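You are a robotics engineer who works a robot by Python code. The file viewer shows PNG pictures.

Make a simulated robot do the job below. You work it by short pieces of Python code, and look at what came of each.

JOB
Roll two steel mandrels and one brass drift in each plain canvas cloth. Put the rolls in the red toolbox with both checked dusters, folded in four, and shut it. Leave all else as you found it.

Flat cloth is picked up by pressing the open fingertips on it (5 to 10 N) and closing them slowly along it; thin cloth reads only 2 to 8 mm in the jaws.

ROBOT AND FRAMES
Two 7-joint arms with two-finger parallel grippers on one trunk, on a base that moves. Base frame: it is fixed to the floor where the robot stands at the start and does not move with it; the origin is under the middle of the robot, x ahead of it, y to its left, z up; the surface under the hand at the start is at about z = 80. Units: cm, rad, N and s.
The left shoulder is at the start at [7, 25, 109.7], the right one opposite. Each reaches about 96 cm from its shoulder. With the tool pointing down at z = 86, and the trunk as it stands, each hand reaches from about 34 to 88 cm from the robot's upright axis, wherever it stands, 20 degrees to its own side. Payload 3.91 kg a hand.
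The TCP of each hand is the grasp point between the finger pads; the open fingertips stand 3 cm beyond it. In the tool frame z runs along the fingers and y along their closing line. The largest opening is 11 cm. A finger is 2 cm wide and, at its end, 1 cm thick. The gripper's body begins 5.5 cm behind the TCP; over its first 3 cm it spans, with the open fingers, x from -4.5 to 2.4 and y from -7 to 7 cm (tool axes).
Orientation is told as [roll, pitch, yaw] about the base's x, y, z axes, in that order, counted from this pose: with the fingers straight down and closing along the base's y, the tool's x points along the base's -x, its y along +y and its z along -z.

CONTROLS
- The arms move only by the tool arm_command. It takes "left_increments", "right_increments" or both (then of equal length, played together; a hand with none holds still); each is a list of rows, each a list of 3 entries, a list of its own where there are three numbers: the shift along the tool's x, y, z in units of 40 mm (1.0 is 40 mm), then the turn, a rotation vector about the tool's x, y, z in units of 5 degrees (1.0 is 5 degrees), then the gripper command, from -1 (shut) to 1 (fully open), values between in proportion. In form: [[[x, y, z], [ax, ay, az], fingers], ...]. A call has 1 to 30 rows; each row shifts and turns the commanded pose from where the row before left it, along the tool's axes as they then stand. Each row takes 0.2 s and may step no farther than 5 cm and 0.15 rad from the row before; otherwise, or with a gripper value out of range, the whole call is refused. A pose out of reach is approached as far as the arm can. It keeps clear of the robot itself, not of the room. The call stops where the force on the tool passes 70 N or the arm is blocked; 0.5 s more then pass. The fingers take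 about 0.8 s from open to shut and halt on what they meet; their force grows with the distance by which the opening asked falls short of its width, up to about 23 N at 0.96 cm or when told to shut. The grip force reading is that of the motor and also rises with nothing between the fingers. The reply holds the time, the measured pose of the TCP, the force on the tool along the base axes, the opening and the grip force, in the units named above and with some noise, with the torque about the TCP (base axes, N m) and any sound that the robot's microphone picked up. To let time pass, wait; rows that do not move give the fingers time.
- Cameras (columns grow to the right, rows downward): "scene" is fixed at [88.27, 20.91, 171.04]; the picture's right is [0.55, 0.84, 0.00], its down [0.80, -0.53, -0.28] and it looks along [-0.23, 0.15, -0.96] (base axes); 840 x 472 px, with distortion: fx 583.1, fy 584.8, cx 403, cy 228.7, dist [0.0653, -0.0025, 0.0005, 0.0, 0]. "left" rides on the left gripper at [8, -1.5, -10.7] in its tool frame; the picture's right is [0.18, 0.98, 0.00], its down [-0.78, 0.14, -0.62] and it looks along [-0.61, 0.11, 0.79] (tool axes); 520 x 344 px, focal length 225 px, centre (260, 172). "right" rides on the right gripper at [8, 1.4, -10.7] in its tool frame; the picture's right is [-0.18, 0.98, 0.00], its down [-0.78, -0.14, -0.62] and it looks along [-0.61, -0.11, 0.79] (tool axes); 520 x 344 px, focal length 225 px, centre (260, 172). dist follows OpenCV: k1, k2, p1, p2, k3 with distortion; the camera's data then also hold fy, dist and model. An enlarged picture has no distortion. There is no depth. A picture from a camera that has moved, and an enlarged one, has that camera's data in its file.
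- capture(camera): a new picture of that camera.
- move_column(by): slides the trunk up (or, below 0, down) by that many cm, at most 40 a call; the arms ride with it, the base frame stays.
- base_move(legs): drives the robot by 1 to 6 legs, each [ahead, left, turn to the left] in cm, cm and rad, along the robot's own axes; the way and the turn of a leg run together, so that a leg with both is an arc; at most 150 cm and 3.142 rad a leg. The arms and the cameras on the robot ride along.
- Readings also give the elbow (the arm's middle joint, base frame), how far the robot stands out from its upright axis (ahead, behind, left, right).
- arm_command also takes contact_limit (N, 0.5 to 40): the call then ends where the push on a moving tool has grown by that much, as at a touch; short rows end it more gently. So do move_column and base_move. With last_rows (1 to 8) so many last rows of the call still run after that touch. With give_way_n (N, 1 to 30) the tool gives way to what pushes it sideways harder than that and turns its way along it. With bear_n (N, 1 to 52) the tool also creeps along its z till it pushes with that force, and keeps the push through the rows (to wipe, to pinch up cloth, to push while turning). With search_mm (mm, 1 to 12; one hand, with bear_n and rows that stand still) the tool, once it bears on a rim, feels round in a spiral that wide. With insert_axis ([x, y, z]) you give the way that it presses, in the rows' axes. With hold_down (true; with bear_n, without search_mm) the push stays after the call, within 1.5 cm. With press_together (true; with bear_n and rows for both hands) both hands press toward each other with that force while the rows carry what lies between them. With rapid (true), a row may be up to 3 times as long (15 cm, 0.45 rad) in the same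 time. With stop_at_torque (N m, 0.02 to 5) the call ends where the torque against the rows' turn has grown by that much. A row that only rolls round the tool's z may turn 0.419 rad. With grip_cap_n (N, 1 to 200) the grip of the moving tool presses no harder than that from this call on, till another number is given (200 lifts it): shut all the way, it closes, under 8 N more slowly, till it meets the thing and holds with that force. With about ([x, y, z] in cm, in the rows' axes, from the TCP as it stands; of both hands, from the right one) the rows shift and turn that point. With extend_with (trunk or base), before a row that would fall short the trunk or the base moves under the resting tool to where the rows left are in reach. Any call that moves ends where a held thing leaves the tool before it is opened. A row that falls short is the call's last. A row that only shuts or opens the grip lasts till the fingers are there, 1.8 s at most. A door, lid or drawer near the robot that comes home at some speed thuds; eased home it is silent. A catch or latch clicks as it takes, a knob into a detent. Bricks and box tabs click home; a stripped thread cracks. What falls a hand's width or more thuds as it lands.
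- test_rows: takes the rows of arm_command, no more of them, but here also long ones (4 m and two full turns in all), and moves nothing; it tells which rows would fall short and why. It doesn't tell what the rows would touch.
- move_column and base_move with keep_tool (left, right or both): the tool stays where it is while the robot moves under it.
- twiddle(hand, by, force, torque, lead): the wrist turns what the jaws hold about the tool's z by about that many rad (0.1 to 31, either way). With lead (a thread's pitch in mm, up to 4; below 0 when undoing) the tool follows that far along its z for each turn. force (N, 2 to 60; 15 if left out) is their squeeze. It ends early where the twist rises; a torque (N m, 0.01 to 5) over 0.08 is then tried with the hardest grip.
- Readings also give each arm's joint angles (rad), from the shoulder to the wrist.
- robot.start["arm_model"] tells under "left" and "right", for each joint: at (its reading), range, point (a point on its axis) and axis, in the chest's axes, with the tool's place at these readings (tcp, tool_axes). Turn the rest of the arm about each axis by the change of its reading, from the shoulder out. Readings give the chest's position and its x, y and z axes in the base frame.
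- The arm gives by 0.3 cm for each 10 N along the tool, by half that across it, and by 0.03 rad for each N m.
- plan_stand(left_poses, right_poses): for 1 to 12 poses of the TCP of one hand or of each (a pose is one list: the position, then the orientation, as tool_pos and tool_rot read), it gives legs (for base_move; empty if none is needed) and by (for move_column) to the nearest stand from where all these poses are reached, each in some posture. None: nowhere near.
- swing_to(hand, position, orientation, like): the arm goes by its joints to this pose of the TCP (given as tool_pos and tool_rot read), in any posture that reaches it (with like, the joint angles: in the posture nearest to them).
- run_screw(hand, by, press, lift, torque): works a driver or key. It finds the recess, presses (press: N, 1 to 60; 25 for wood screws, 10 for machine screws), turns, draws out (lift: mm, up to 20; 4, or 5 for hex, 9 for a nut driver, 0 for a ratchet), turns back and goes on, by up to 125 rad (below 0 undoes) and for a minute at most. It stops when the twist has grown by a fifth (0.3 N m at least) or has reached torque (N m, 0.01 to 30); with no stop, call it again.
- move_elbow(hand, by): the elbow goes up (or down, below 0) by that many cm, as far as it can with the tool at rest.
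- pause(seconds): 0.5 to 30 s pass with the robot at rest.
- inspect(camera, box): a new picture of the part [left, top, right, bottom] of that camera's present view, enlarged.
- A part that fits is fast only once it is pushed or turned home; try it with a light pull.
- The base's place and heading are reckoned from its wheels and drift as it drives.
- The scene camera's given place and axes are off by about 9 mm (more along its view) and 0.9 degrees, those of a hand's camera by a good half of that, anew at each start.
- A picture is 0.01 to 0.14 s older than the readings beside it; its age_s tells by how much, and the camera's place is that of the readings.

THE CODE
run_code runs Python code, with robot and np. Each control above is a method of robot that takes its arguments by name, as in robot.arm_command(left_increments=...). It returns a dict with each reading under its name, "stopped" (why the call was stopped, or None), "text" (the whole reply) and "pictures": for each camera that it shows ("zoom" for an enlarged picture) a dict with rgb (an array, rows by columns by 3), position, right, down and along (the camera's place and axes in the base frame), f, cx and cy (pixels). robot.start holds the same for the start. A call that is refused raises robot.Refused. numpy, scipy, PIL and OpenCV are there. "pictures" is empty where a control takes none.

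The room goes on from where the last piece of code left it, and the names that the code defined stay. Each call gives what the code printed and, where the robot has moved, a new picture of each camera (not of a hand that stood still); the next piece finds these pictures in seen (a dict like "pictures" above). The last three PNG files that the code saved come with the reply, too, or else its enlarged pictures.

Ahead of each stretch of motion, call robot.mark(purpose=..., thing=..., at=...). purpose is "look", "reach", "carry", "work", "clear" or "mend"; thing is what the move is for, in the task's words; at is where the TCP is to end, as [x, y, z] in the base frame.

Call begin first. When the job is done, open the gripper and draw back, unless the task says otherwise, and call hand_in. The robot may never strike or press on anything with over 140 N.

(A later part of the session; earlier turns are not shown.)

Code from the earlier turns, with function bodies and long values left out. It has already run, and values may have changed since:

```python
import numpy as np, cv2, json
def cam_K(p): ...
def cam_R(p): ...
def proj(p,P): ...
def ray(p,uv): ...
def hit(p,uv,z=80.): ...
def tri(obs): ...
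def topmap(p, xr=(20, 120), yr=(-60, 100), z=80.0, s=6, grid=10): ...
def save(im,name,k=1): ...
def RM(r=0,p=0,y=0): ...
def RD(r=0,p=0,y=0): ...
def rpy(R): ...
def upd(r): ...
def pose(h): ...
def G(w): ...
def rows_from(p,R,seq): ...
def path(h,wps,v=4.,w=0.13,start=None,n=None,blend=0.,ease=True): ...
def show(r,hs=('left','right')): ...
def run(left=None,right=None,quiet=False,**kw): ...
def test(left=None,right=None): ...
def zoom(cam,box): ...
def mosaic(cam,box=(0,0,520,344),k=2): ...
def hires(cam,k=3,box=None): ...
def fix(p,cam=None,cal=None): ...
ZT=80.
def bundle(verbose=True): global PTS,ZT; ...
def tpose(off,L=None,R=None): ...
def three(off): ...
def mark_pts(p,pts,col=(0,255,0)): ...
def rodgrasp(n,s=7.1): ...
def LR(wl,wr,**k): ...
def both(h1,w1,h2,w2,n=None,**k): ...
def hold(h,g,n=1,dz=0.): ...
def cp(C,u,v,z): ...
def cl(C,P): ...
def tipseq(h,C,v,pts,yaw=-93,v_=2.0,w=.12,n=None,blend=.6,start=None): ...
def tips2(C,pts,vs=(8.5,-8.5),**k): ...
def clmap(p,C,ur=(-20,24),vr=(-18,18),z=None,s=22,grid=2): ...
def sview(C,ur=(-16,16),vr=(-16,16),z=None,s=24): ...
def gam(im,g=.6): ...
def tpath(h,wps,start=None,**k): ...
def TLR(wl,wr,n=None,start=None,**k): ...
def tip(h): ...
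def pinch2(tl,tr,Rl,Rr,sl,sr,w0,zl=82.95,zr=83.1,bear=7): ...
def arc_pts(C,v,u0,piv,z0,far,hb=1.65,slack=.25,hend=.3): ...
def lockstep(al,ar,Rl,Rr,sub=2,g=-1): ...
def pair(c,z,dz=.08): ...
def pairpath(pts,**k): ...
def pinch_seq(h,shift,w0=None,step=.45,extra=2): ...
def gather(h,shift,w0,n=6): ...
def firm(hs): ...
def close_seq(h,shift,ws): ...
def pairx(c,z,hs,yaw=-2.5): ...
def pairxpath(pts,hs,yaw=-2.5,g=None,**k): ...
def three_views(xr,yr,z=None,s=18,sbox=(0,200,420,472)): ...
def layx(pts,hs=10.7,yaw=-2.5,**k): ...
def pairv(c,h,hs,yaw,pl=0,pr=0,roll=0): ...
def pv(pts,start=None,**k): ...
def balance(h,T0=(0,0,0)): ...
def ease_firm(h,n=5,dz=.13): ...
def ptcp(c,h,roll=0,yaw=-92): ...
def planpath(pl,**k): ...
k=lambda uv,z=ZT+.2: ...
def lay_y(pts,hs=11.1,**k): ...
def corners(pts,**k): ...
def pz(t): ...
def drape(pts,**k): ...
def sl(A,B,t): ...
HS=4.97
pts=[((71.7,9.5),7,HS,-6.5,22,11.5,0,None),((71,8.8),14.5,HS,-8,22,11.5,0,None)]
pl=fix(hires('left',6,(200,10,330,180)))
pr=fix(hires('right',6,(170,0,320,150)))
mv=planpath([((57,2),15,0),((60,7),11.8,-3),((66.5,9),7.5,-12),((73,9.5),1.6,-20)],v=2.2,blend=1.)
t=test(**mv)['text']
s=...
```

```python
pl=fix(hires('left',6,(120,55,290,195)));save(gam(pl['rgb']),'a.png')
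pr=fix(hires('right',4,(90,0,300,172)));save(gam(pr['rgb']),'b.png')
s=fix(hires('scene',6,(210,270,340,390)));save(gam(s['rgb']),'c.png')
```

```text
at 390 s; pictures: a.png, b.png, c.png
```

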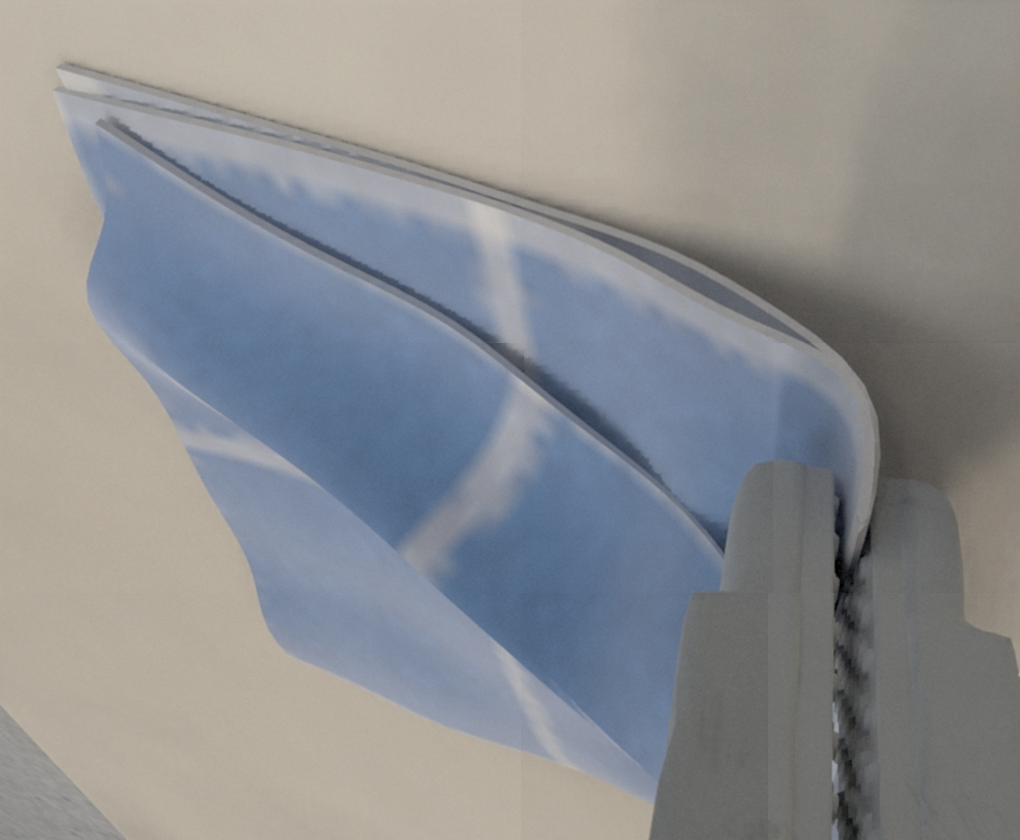

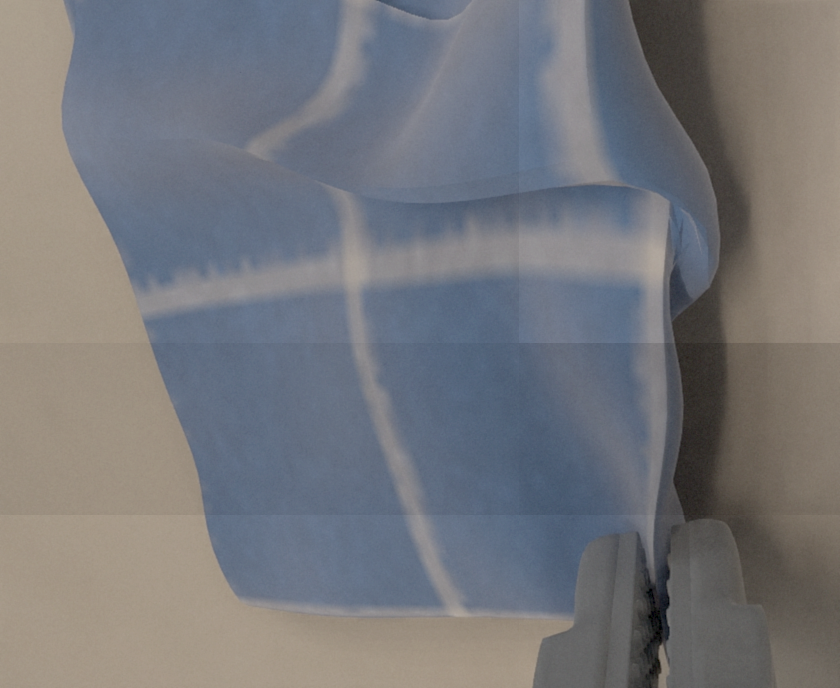

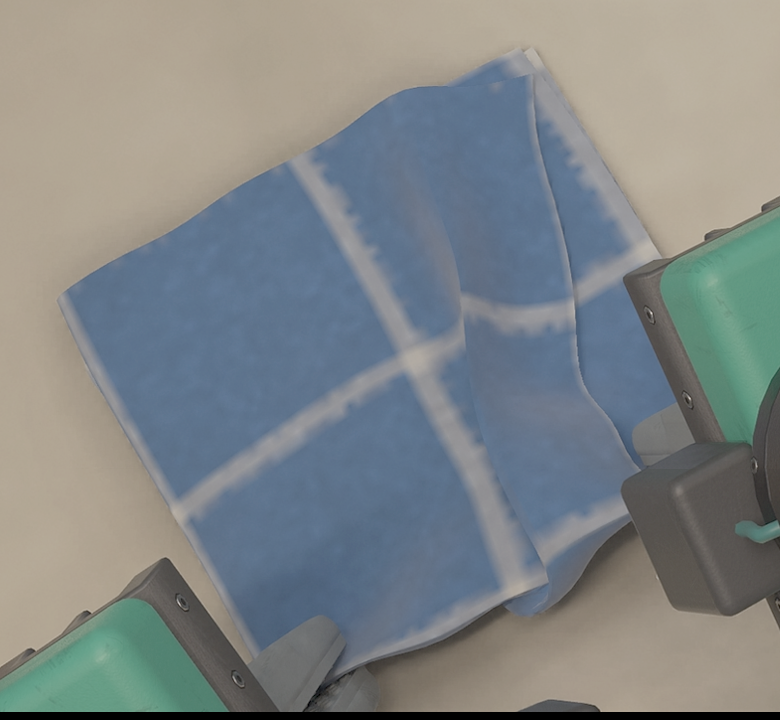

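```python
mv=planpath([((70,9),6.5,-12),((65,8),12,-4),((62,6),17,0)],v=1.8,blend=1.)
t=test(**mv)['text'];print(len(mv['left']),t[:900])
if 'every row' in t:
    robot.mark(purpose='carry',thing='folded blue checked duster',at=[62,6,100])
    r=run(**mv)
    robot.pause(seconds=.5)
    pl=fix(hires('left',5,(190,10,350,170)));pr=fix(hires('right',5,(170,0,330,160)))
    save(gam(np.hstack([pl['rgb'],pr['rgb']])),'a.png')
    s=fix(hires('scene',5,(110,230,300,380)));save(gam(s['rgb']),'c.png')
```

```text
TEST 12 rows: every row is in reach
12 every row is in reach
t 392.5 stopped: None
  left pos [62.31, 12.25, 99.74] rot [ -0.2 -22.1 -92.3] F [0.0, -0.2, -0.3] T [-0.01, 0.04, -0.02] w 0.23 gf 22.9 elb [58.49, 56.11, 121.21]
  right pos [61.91, 0.44, 100.12] rot [ -0.5  11.3 -91.8] F [-0.1, 0.3, -0.2] T [-0.03, 0.01, 0.04] w 0.41 gf 22.8 elb [56.8, -39.7, 114.72]
  > left joints allow a turn about the tool's z of: [2.967, -3.84]
  > right joints allow a turn about the tool's z of: [3.142, -2.967]
at 395 s; pictures: scene, right, left, a.png, c.png
```

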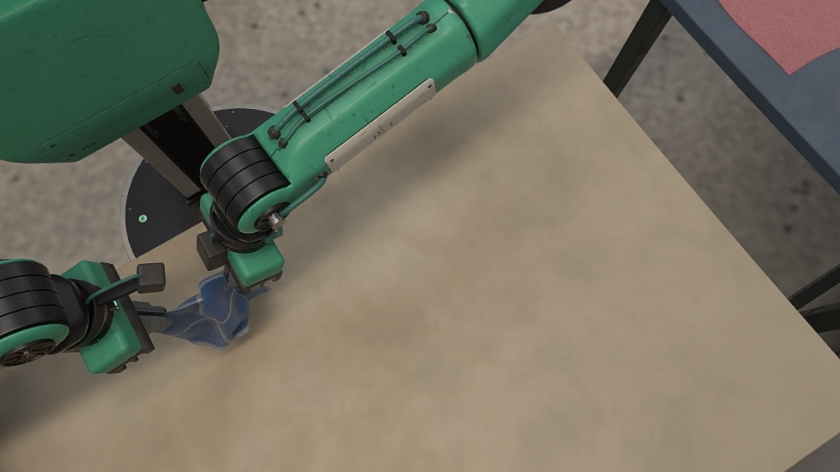

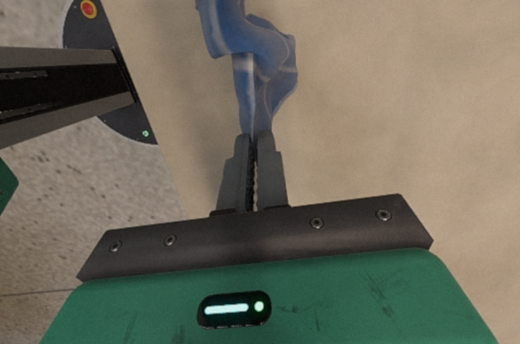

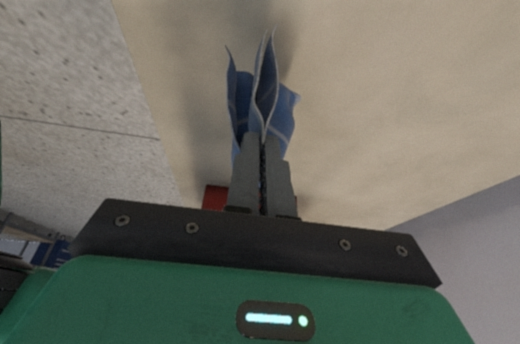

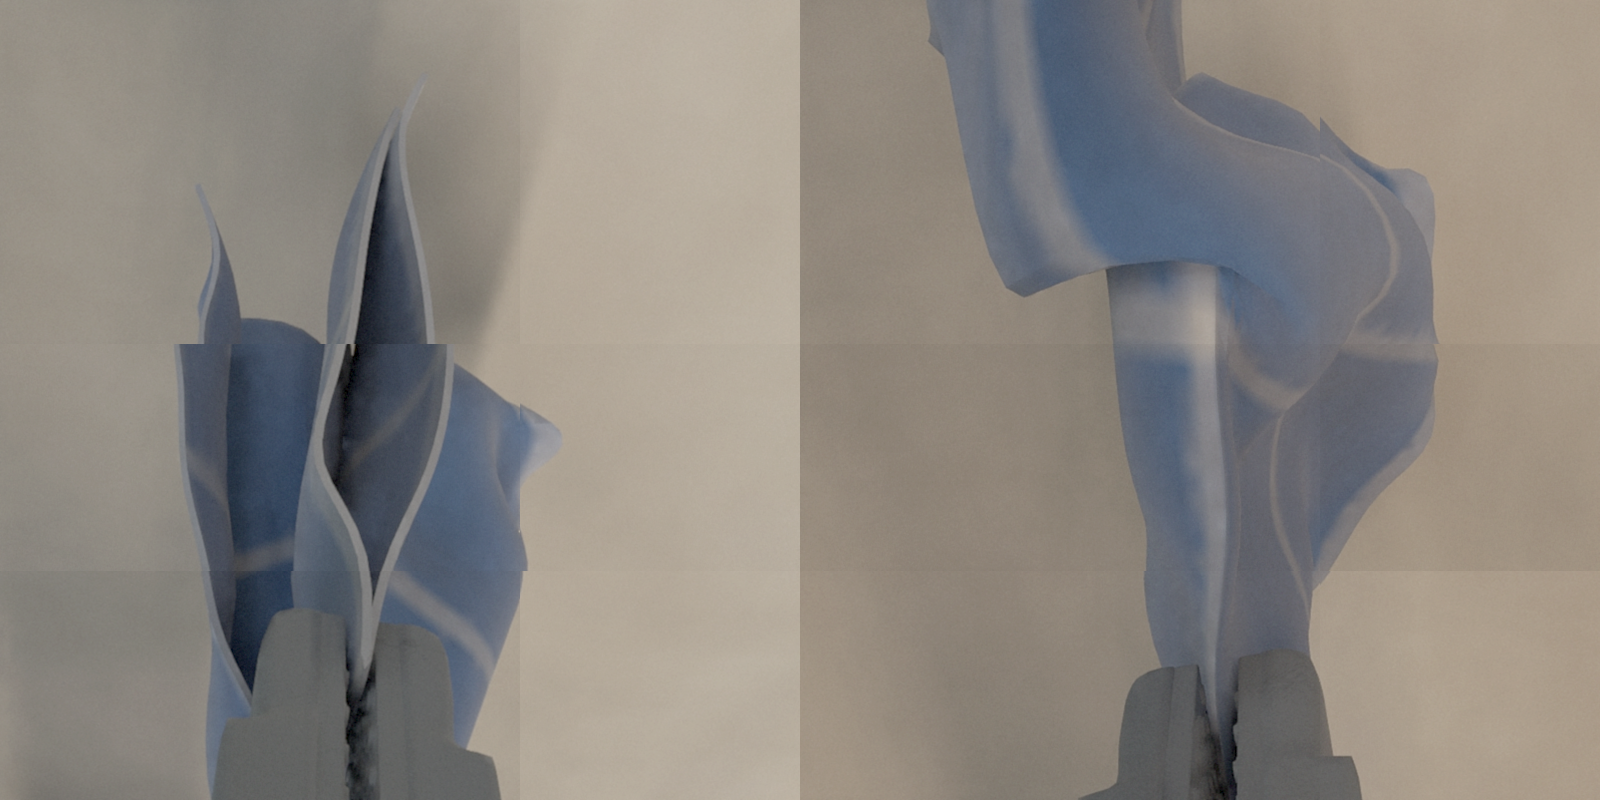

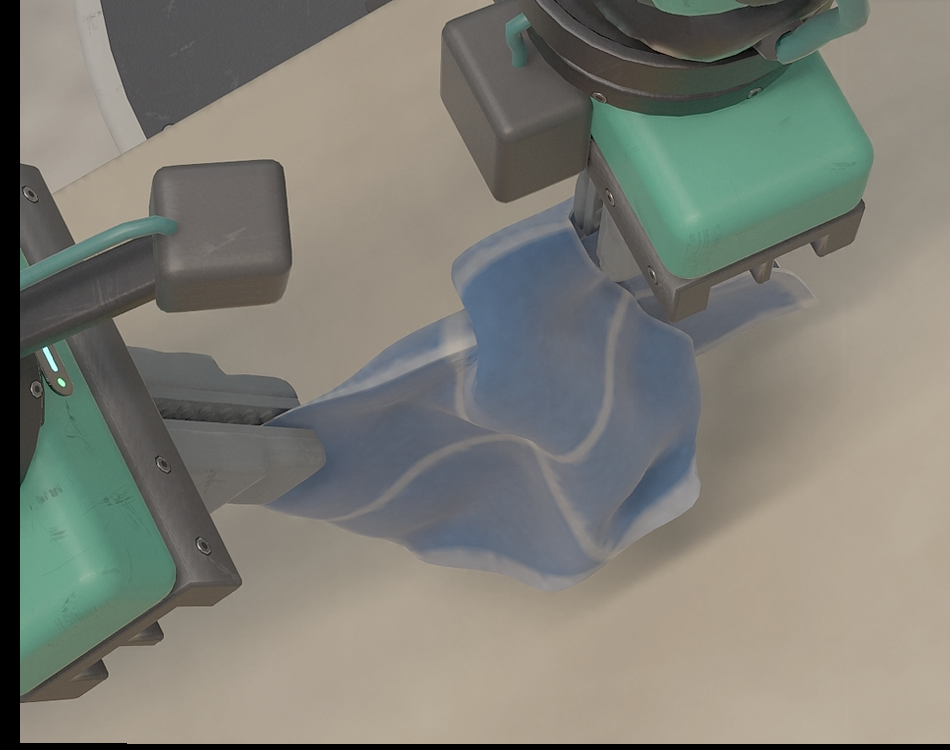

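```python
robot.mark(purpose='mend',thing='bunched blue checked duster',at=[64,14,117])
tl,tr=tip('left'),tip('right');_,Rr=pose('right');_,Rl=pose('left')
g3=G(3.6)
sr=tpath('right',[(tr+[0,-.6,.6],Rr,None),(tr+[0,-5,3],Rr,None),((64,-17,101),RD(0,5,-92),None)],n=12,v=2.5)
sr=[(p,R,g3) for p,R,_ in sr]
sr=[(pose('right')[0]+[0,-.12*(i+1),0],Rr,g3) for i in range(2)]+sr
slf=hold('left',-1,3)+tpath('left',[((64,14,114),RD(0,0,-92),None)],n=11)
t=test(left=slf,right=sr)['text'];print(t[:600])
if 'every row' in t:
    r=run(left=slf,right=sr)
    robot.pause(seconds=.7)
    s=fix(hires('scene',4,(130,190,340,380)));save(gam(s['rgb']),'c.png')
```

```text
TEST 14 rows: every row is in reach
every row is in reach
t 398.5 stopped: None
  left pos [64.03, 13.89, 117.08] rot [ -0.2   0.1 -92. ] F [0.3, 0.1, -0.7] T [-0.01, 0.06, -0.02] w 0.23 gf 23.1 elb [55.7, 50.02, 132.31]
  right pos [63.86, -17.32, 103.93] rot [  0.3   5.2 -92.2] F [0.0, 0.2, -0.4] T [-0.02, 0.0, 0.01] w 3.62 gf 0.1 elb [44.78, -49.69, 113.8]
  > left joints allow a turn about the tool's z of: [2.967, -3.665]
  > right joints allow a turn about the tool's z of: [3.491, -2.618]
at 399 s; pictures: scene, right, left, c.png
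```

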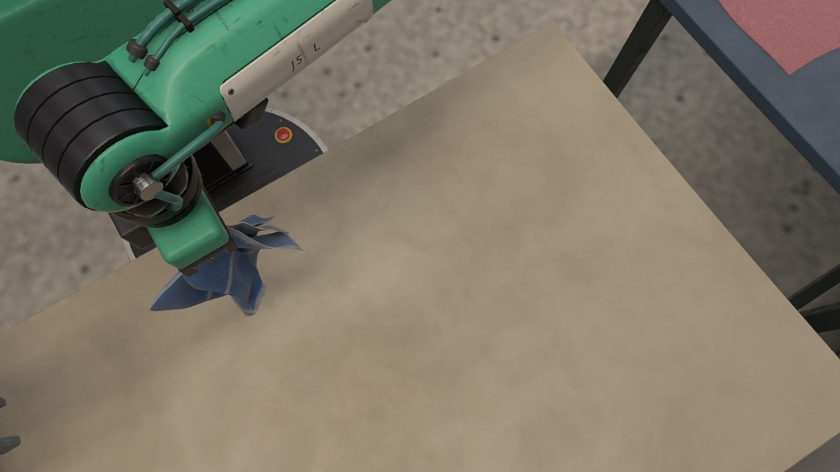

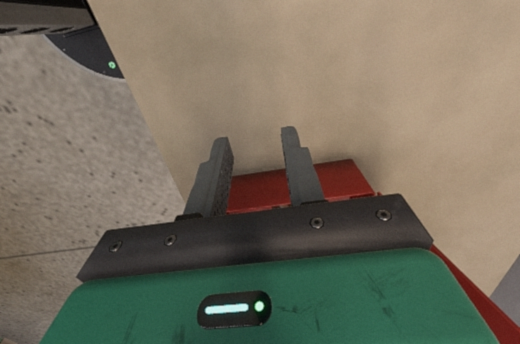

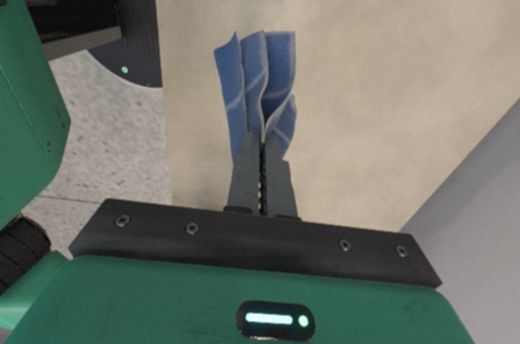

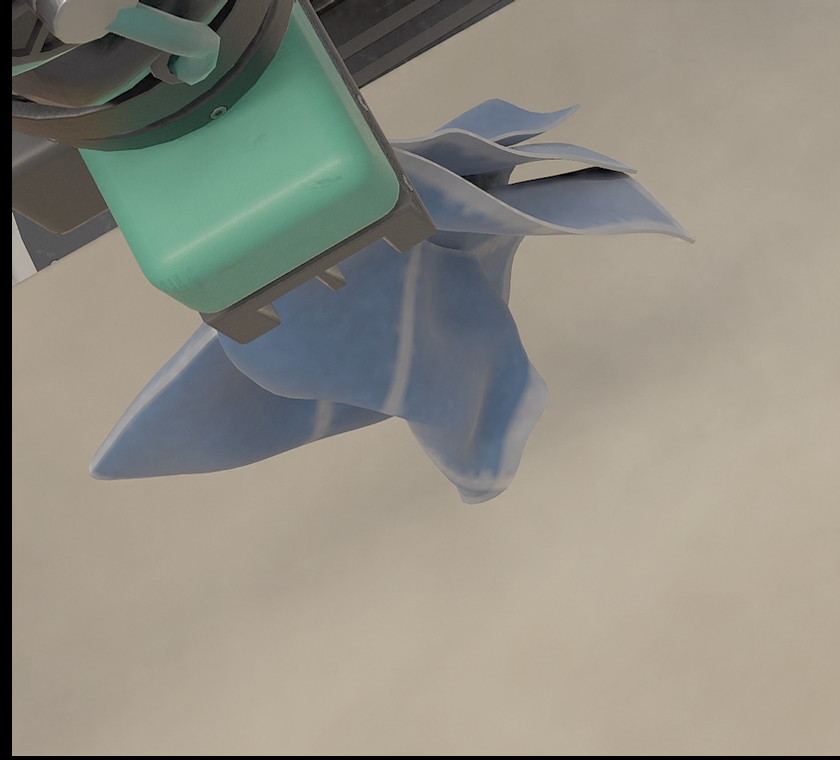

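```python
s=fix(hires('scene',6,(140,200,320,330)));save(gam(s['rgb']),'c.png')
pl=fix(hires('left',5,(190,10,350,170)));save(gam(pl['rgb']),'a.png')
print(tip('left'))
```

```text
[ 64.02121677  13.89631302 114.0800195 ]
at 399 s; pictures: c.png, a.png
```

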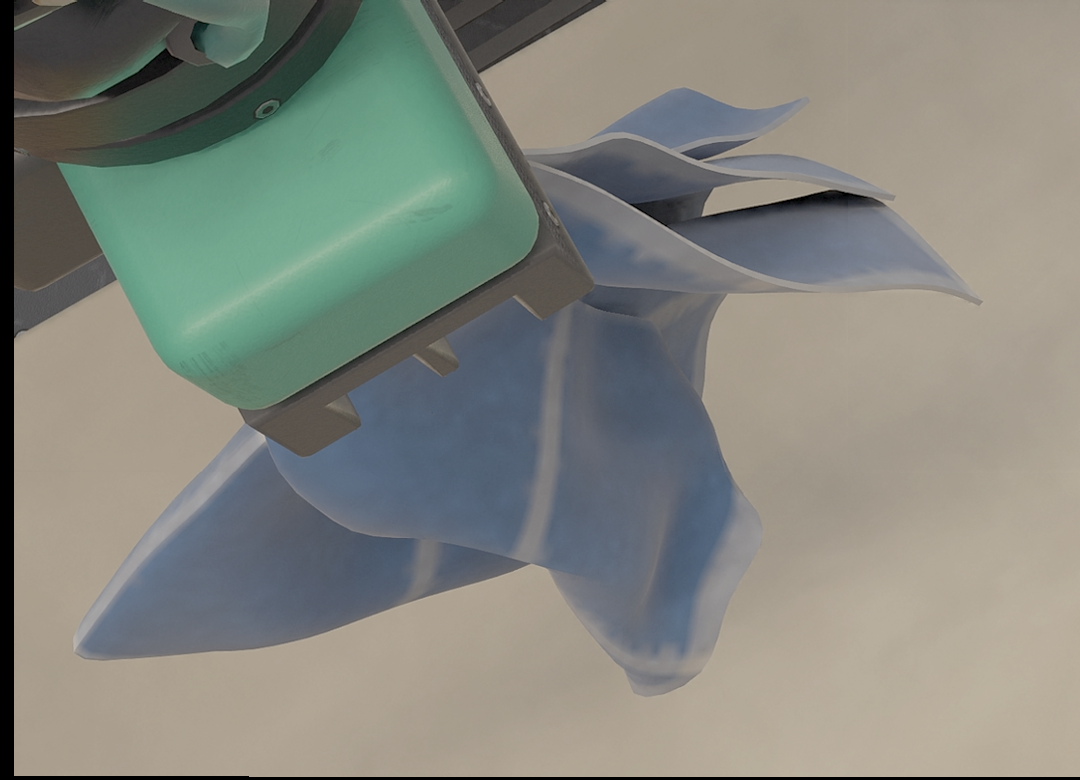

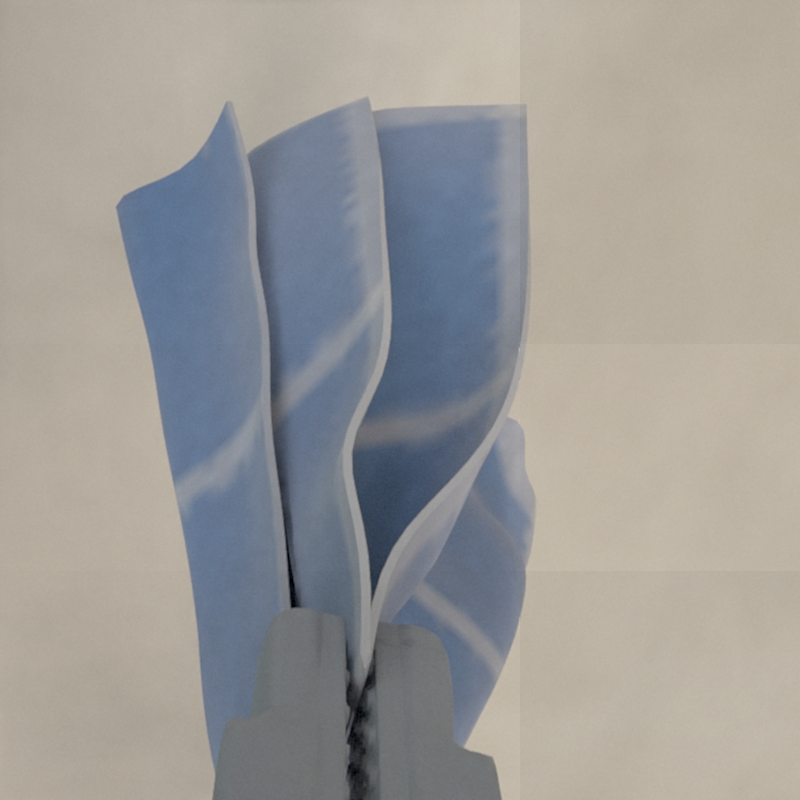

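```python
off=np.array([.3,-.4,0]);ap=tip('left')+[0,0,1.8]
for z in np.arange(102,116,1.5):
    X=hit(s,(76,652),z)[0]+off;Y=hit(s,(258,432),z+4)[0]+off
    print(z,np.round(X,1),round(np.linalg.norm(X-ap),1),np.round(Y,1),round(np.linalg.norm(Y-ap),1),round(np.linalg.norm(X-Y),1))
print(tri([(s,(981,302)),(pl,(526,105))]),tri([(s,(893,197)),(pl,(367,98))]),tri([(s,(807,99)),(pl,(229,102))]))
```

```text
102.0 [ 61.8   1.6 102. ] 18.6 [ 61.5   7.5 106. ] 12.0 7.1
103.5 [ 62.4   2.1 103.5] 17.2 [ 62.1   7.8 107.5] 10.5 7.0
105.0 [ 63.    2.5 105. ] 15.8 [ 62.8   8.2 109. ] 9.0 6.9
106.5 [ 63.5   2.9 106.5] 14.4 [ 63.4   8.5 110.5] 7.7 6.8
108.0 [ 64.1   3.4 108. ] 13.1 [ 64.    8.8 112. ] 6.4 6.7
109.5 [ 64.7   3.8 109.5] 12.0 [ 64.6   9.1 113.5] 5.4 6.6
111.0 [ 65.3   4.2 111. ] 10.9 [ 65.2   9.4 115. ] 4.7 6.6
112.5 [ 65.8   4.7 112.5] 10.0 [ 65.9   9.8 116.5] 4.6 6.5
114.0 [ 66.4   5.1 114. ] 9.3 [ 66.5  10.1 118. ] 5.0 6.4
115.5 [ 67.    5.5 115.5] 8.9 [ 67.1  10.4 119.5] 5.9 6.3
(array([ 66.25504068,  20.29533177, 104.83296926]), [array([-7.8,  3.3]), array([  3.5, -10.5])]) (array([ 63.51257131,  19.98121711, 104.90721522]), [array([-6.8,  2.5]), array([ 2.7, -9. ])]) (array([ 61.24164836,  19.65657307, 105.87993107]), [array([-5.4,  1.5]), array([ 2.2, -6.9])])
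at 399 s; pictures: none, as the robot has not moved
```

```python
QC=RD(0,45,-92);print(QC[:,2])
tgt=np.array([64.6,6.2,108.4])
sr=tpath('right',[(tgt-11*QC[:,2]+[0,-2,-2],RD(0,35,-92),None),(tgt-5.5*QC[:,2],QC,None)],v=2.8,blend=1.)
t=test(right=sr)['text'];print(t[:600])
if 'every row' in t:
    robot.mark(purpose='mend',thing='folded centre of the blue checked duster',at=list(map(float,tgt-3*QC[:,2])))
    r=run(right=sr)
    pr=fix(hires('right',4,(150,0,370,172)));save(gam(pr['rgb']),'a.png')
    s=fix(hires('scene',6,(100,220,280,350)));save(gam(s['rgb']),'c.png')
```

```text
[ 0.02467767  0.70667603 -0.70710678]
TEST 10 rows: every row is in reach
every row is in reach
t 401.8 stopped: None
  right pos [64.36, 0.29, 114.42] rot [  0.2  44.9 -91.9] F [0.3, 0.0, 0.4] T [-0.08, 0.03, 0.05] w 3.62 gf 0.0 elb [51.2, -45.31, 114.7]
  > right joints allow a turn about the tool's z of: [4.189, -2.793]
at 403 s; pictures: scene, right, a.png, c.png
```

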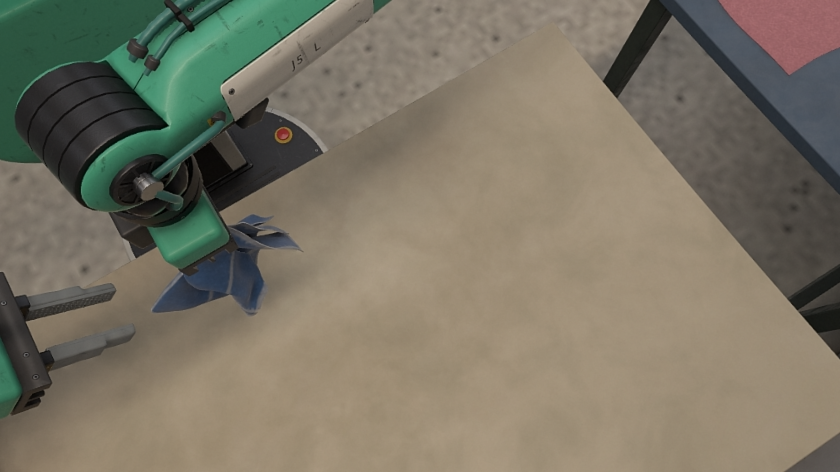

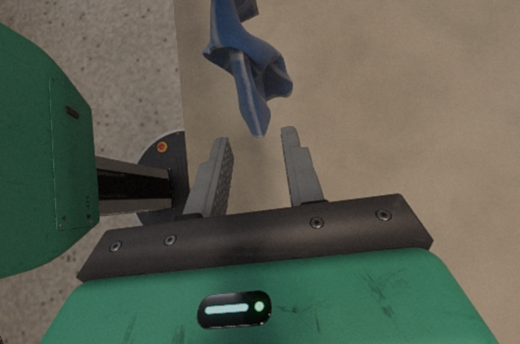

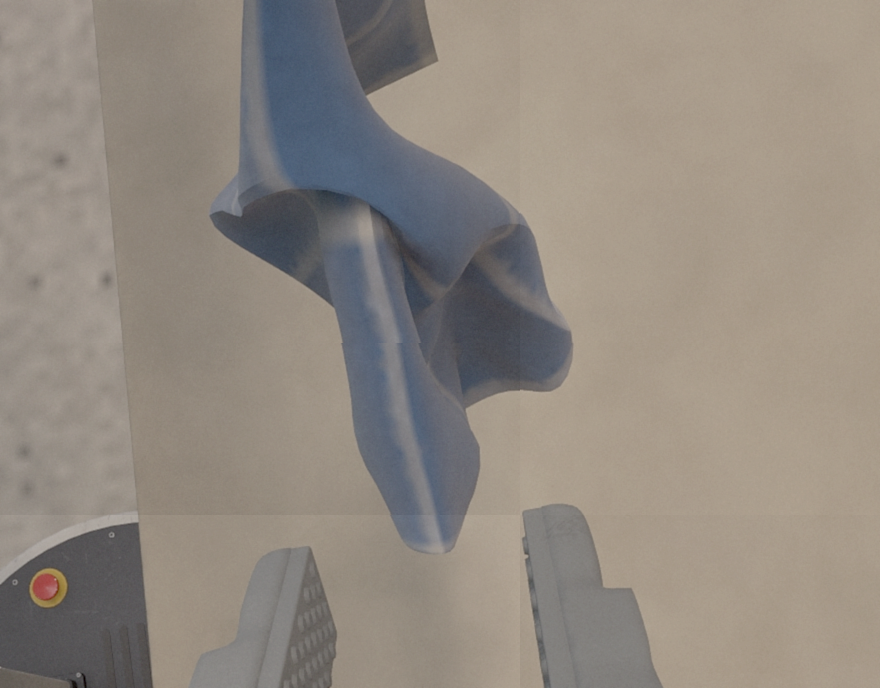

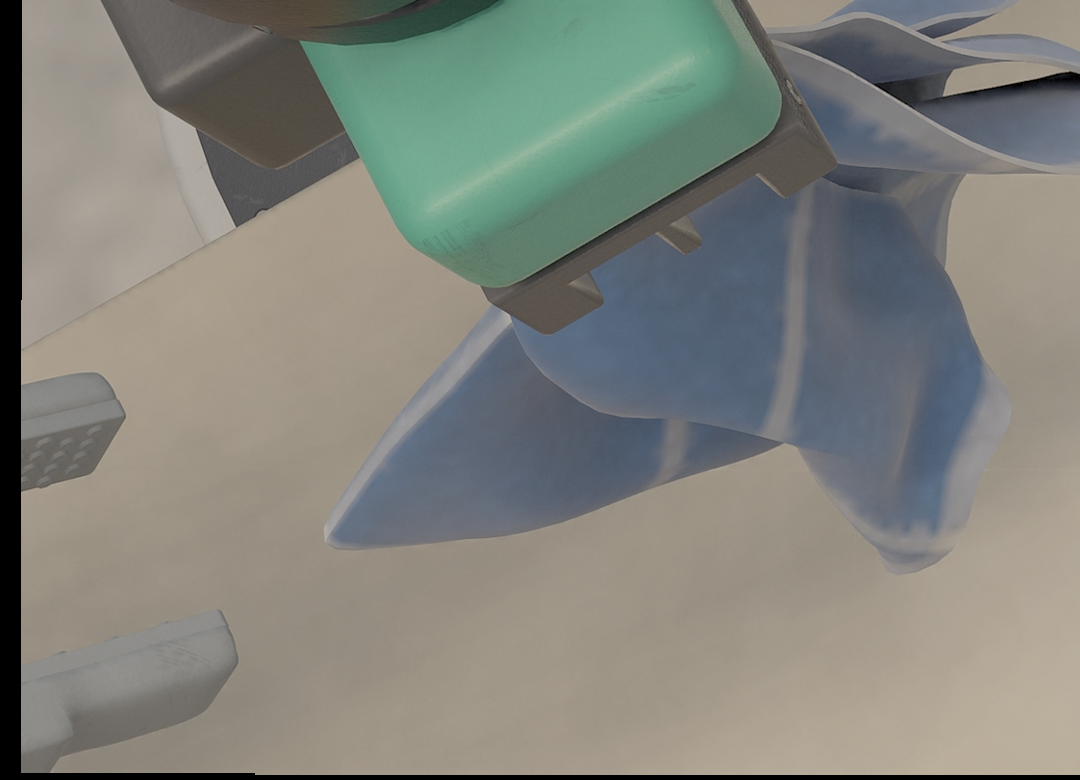

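```python
tr=tip('right');_,Rr=pose('right')
f1=tr+Rr[:,1]*2.2;f2=tr-Rr[:,1]*2.2
print(f1,f2,proj(s,f1),proj(s,f2))
m=hit(s,((113+225)/2,(425+655)/2),tr[2])[0];off=tr-m;print('off',off)
s2=dict(s);s2['position']=np.array(s['position'])+off
C,e=tri([(s2,(326,537)),(pr,(432,548))]);print(C,e,np.linalg.norm(C-ap))
B,e=tri([(s2,(497,322)),(pr,(358,225))]);print(B,e,np.linalg.norm(C-B))
```

```text
[ 66.63787123   2.32706478 112.29828613] [ 62.24062538   2.48243969 112.28892998] [[201.9709879  682.36868071]] [[ 94.94493937 456.55831791]]
off [ 0.23142519 -0.49933356  0.        ]
[ 64.50152652   3.72085925 109.03325099] [array([-0.6, -6.8]), array([5.3, 1.7])] 12.273907119186328
[ 64.41970064   8.8006334  112.90642194] [array([-0.5, -1.8]), array([1.7, 0.4])] 6.388446925107942
at 403 s; pictures: none, as the robot has not moved
```

```python
tgt=np.array([64.5,6.3,108.05])
sr=tpath('right',[(tgt,QC,None)],v=1.6)
sr=[(p,R,g3) for p,R,_ in sr]
sr+=[(sr[-1][0],QC,-1)]
r=run(right=sr)
pr=fix(hires('right',4,(150,0,370,172)));save(gam(pr['rgb']),'a.png')
```

```text
t 404.5 stopped: None
  right pos [64.4, 4.23, 110.17] rot [  0.1  44.9 -91.9] F [0.0, 0.0, 0.5] T [-0.06, -0.02, 0.02] w 0.5 gf 23.1 elb [53.6, -43.3, 113.58]
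  > right joints allow a turn about the tool's z of: [4.189, -2.793]
at 405 s; pictures: scene, right, a.png
```

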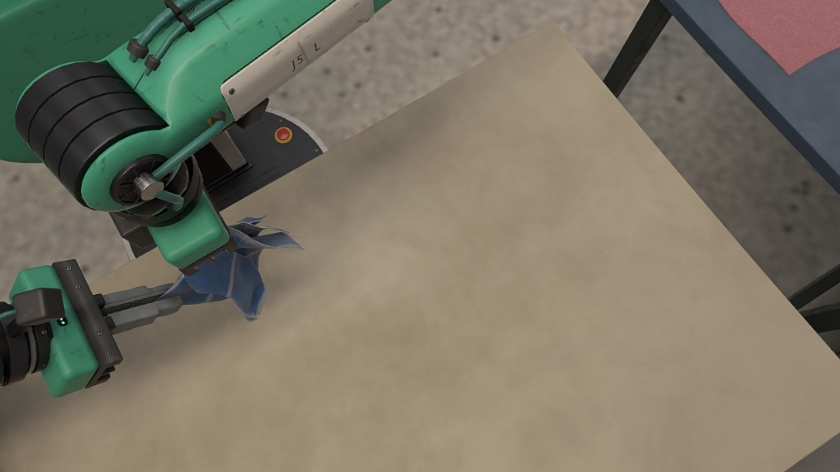

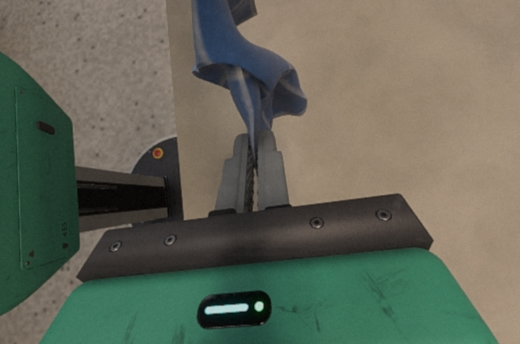

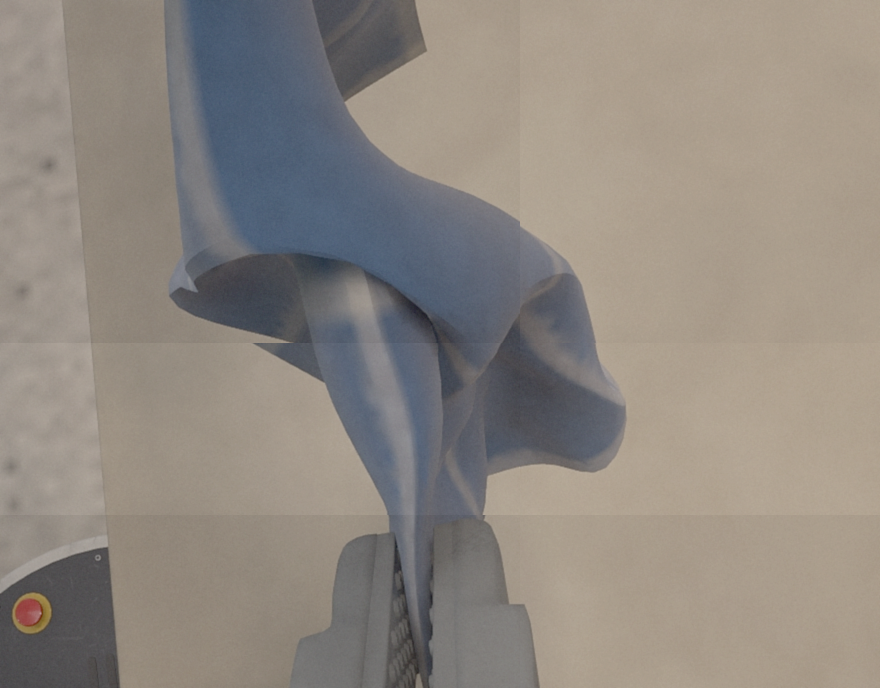

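```python
tl,tr=tip('left'),tip('right');pl0,Rl=pose('left')
g5=G(4.6)
slf=[(pl0+[0,.12*(i+1),.1*(i+1)],Rl,g5) for i in range(2)]
slf+=[(p,R,g5) for p,R,_ in tpath('left',[(tl+[0,5,2],RD(0,-12,-92),None),((64.5,23,109),RD(0,-50,-92),None)],n=10,blend=1.)]
sr=hold('right',-1,3)+tpath('right',[(tr+[0,-1,1.5],RD(0,8,-92),None)],n=9)
t=test(left=slf,right=sr)['text'];print(t[:600])
if 'every row' in t:
    robot.mark(purpose='mend',thing='bunched hem of the blue checked duster',at=[64.5,25,111])
    r=run(left=slf,right=sr)
    robot.pause(seconds=.6)
    pr=fix(hires('right',4,(150,0,370,172)));save(gam(pr['rgb']),'a.png')
    s=fix(hires('scene',5,(120,200,330,370)));save(gam(s['rgb']),'c.png')
    pl=fix(hires('left',4,(150,20,370,200)));save(gam(pl['rgb']),'b.png')
```

```text
TEST 12 rows: every row is in reach
every row is in reach
t 409.4 stopped: None
  left pos [64.52, 25.28, 110.88] rot [  0.  -50.1 -91.7] F [0.0, 0.4, -0.2] T [-0.06, 0.0, -0.01] w 4.57 gf 0.0 elb [45.28, 70.3, 114.7]
  right pos [64.44, 4.92, 112.47] rot [  0.1   8.2 -92. ] F [0.0, 0.0, -0.4] T [-0.02, -0.01, 0.01] w 0.5 gf 23.6 elb [57.99, -33.7, 124.0]
  > left joints allow a turn about the tool's z of: [2.618, -4.014]
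  > right joints allow a turn about the tool's z of: [3.84, -2.967]
at 411 s; pictures: scene, right, left, a.png, c.png, b.png
```

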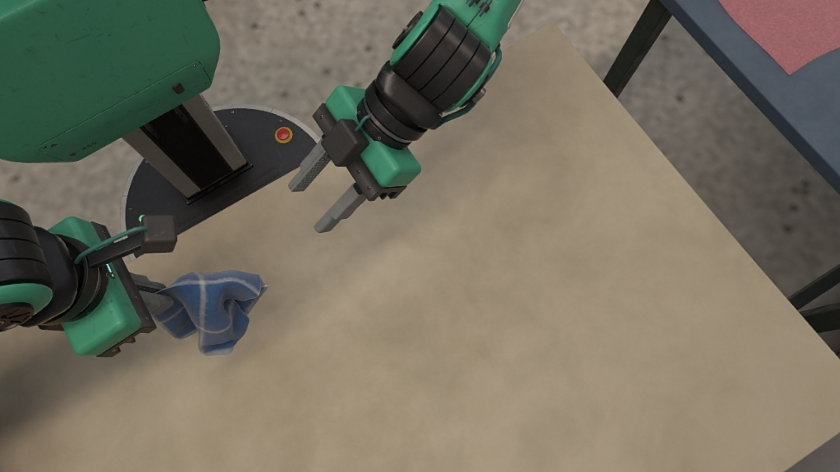

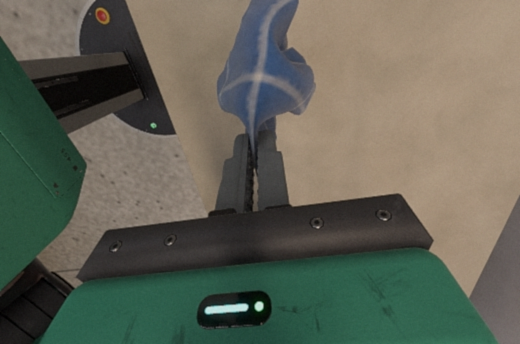

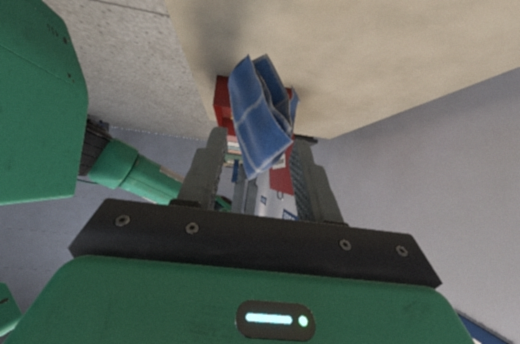

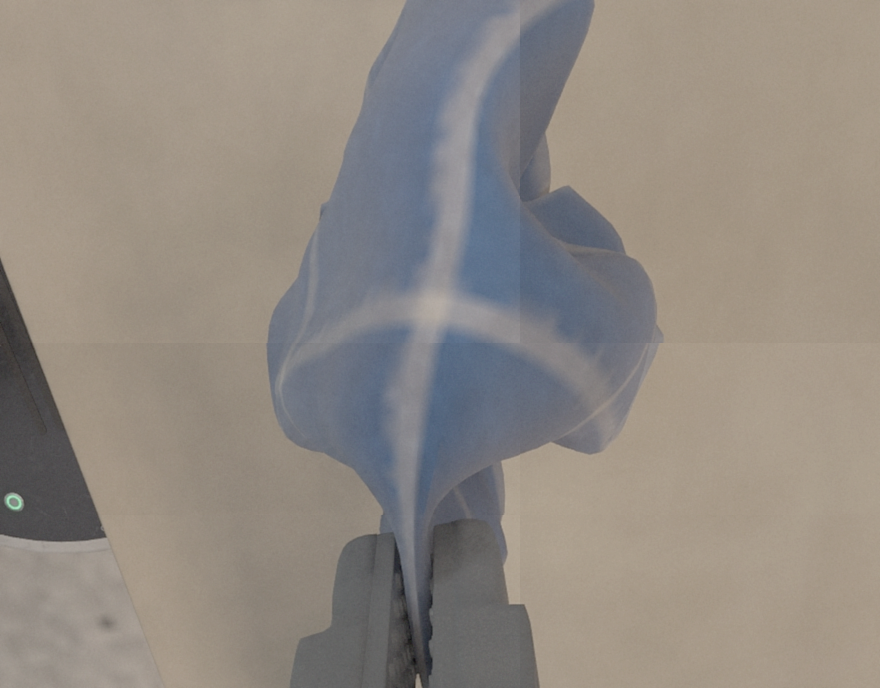

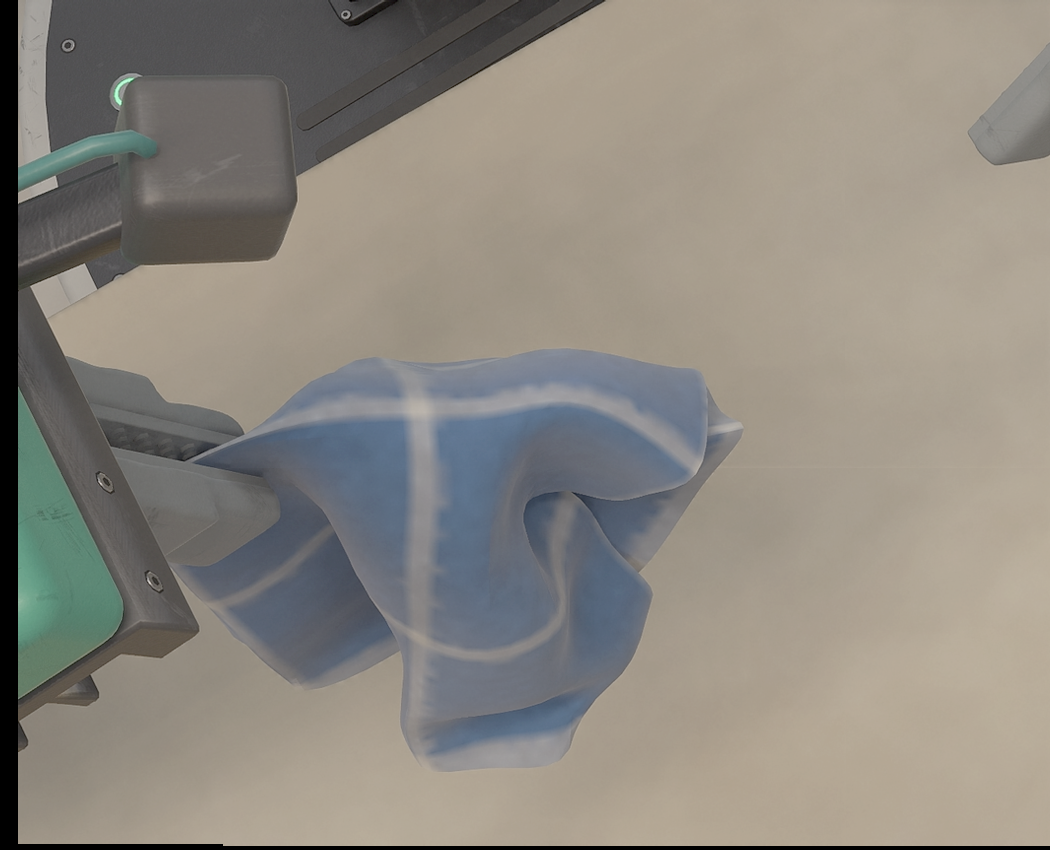

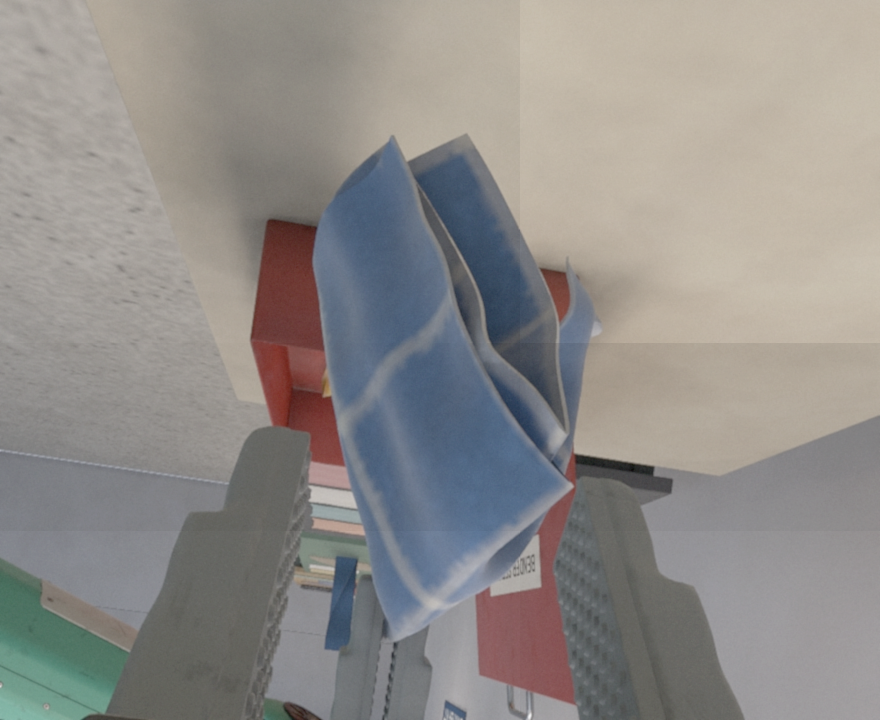

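```python
tl=tip('left');_,Rl=pose('left')
s2=dict(s);s2['position']=np.array(s['position'])+off
print('chk',proj(s2,tl+Rl[:,1]*2.8),proj(s2,tip('right')))
M2,e=tri([(s2,(694,473)),(pl,(571,486))]);print('M2',M2,e)
M1,e=tri([(s2,(741,428)),(pl,(563,436))]);print('M1',M1,e)
B,e=tri([(s2,(421,404)),(pl,(432,602))]);print('B',B,e)
B2,e=tri([(s2,(421,404)),(pr,(432,305))]);print('B2',B2,e)
print(tip('right'),np.linalg.norm(M2-tip('right')),np.linalg.norm(M1-tip('right')))
pr=fix(hires('right',4,(190,0,330,100)));save(gam(pr['rgb']),'a.png')
```

```text
chk [[1016.210758    157.75398773]] [[230.15998835 493.5695518 ]]
M2 [ 68.71605464  13.33336559 106.50926549] [array([3. , 2.7]), array([-3.1,  0.6])]
M1 [ 68.06924953  14.58126365 105.42224261] [array([2.3, 2.1]), array([-2.5,  0.5])]
B [ 65.43605412   9.75248562 110.24813291] [array([4., 5.]), array([-4. ,  0.9])]
B2 [ 65.71500403   9.86765802 111.3239276 ] [array([-2.6,  2.4]), array([-2.3, -5.1])]
[ 64.4610441    5.34706246 109.5006272 ] 9.530708121759963 10.720207042961123
at 411 s; pictures: a.png
```

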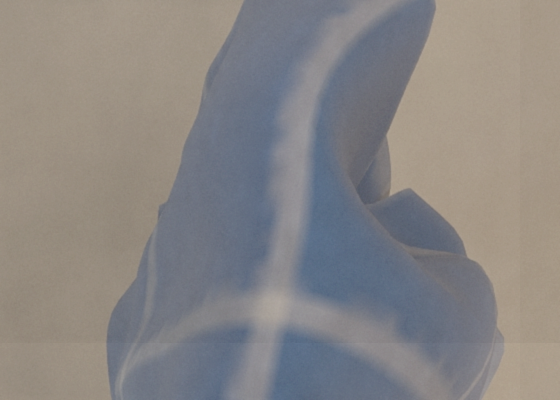

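```python
def epi(p1,uv1,p2,poly):
    best=None
    poly=np.array(poly,float)
    for i in range(len(poly)-1):
        for t in np.linspace(0,1,21):
            q=poly[i]*(1-t)+poly[i+1]*t
            X,e=tri([(p1,uv1),(p2,tuple(q))]);er=np.linalg.norm(e[0]-np.array([3,2.7]))+np.linalg.norm(e[1]-np.array([-3,.6]))
            if best is None or er<best[0]: best=(round(er,1),np.round(X,2),np.round(q))
    return best
stripe=[(432,602),(470,568),(510,538),(545,508),(571,486)]
for uv in [(520,400),(580,398),(630,420),(665,448)]:
    print(uv,epi(s2,uv,pl,stripe))
print('inner +x hem stripe',tri([(s2,(632,566)),(pl,(556,312))]))
print('outer -x hem pt',epi(s2,(700,372),pl,[(571,486),(520,425),(480,370),(452,300)]))
print('Kd',tri([(s2,(650,592)),(pl,(567,258))]))
```

```text
(520, 400) (np.float64(0.9), array([ 66.16,  11.37, 109.35]), array([462., 575.]))
(580, 398) (np.float64(0.7), array([ 66.64,  12.38, 108.82]), array([484., 558.]))
(630, 420) (np.float64(1.2), array([ 67.4 ,  12.93, 108.01]), array([517., 532.]))
(665, 448) (np.float64(0.4), array([ 68.09,  13.16, 107.22]), array([545., 508.]))
inner +x hem stripe (array([ 68.04902022,  10.2614028 , 100.41626035]), [array([4.3, 3.7]), array([-4.1,  1. ])])
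outer -x hem pt (np.float64(0.5), array([ 66.15,  14.36, 104.53]), array([498., 395.]))
Kd (array([68.2508009 , 10.00108764, 98.47059127]), [array([2.8, 2.3]), array([-2.7,  0.7])])
at 411 s; pictures: none, as the robot has not moved
```

```python
tl,tr=tip('left'),tip('right')
for pit,dy in ((-38,-3),(-32,-4),(-25,-4)):
    sr=tpath('right',[(tr+[0,dy,1.5],RD(0,pit,-92),None)],n=9)
    slf=tpath('left',[((65.5,15.5,103.5),RD(0,-80,-92),None)],n=9)
    t=test(left=slf,right=sr)['text'];print(pit,t[:500])
    if 'every row' in t: break
if 'every row' in t:
    r=run(left=slf,right=sr)
    robot.pause(seconds=.6)
    pr=fix(hires('right',4,(150,20,370,192)));save(gam(pr['rgb']),'a.png')
    s=fix(hires('scene',5,(70,220,280,390)));save(gam(s['rgb']),'c.png')
    pl=fix(hires('left',4,(150,20,370,200)));save(gam(pl['rgb']),'b.png')
```

```text
TEST 9 rows: every row is in reach
-38 every row is in reach
t 413.1 stopped: None
  left pos [65.61, 18.44, 104.03] rot [ -0.1 -79.8 -92. ] F [0.1, 0.6, -0.5] T [-0.07, 0.01, -0.03] w 4.57 gf 0.1 elb [47.6, 69.0, 104.2]
  right pos [64.59, 4.17, 113.44] rot [ -0.1 -38.1 -92. ] F [0.5, 0.4, -1.0] T [-0.09, 0.05, -0.05] w 0.5 gf 22.8 elb [53.0, -18.01, 138.7]
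  > left joints allow a turn about the tool's z of: [2.443, -4.363]
  > right joints allow a turn about the tool's z of: [3.665, -2.793]
at 414 s; pictures: scene, right, left, a.png, c.png, b.png
```

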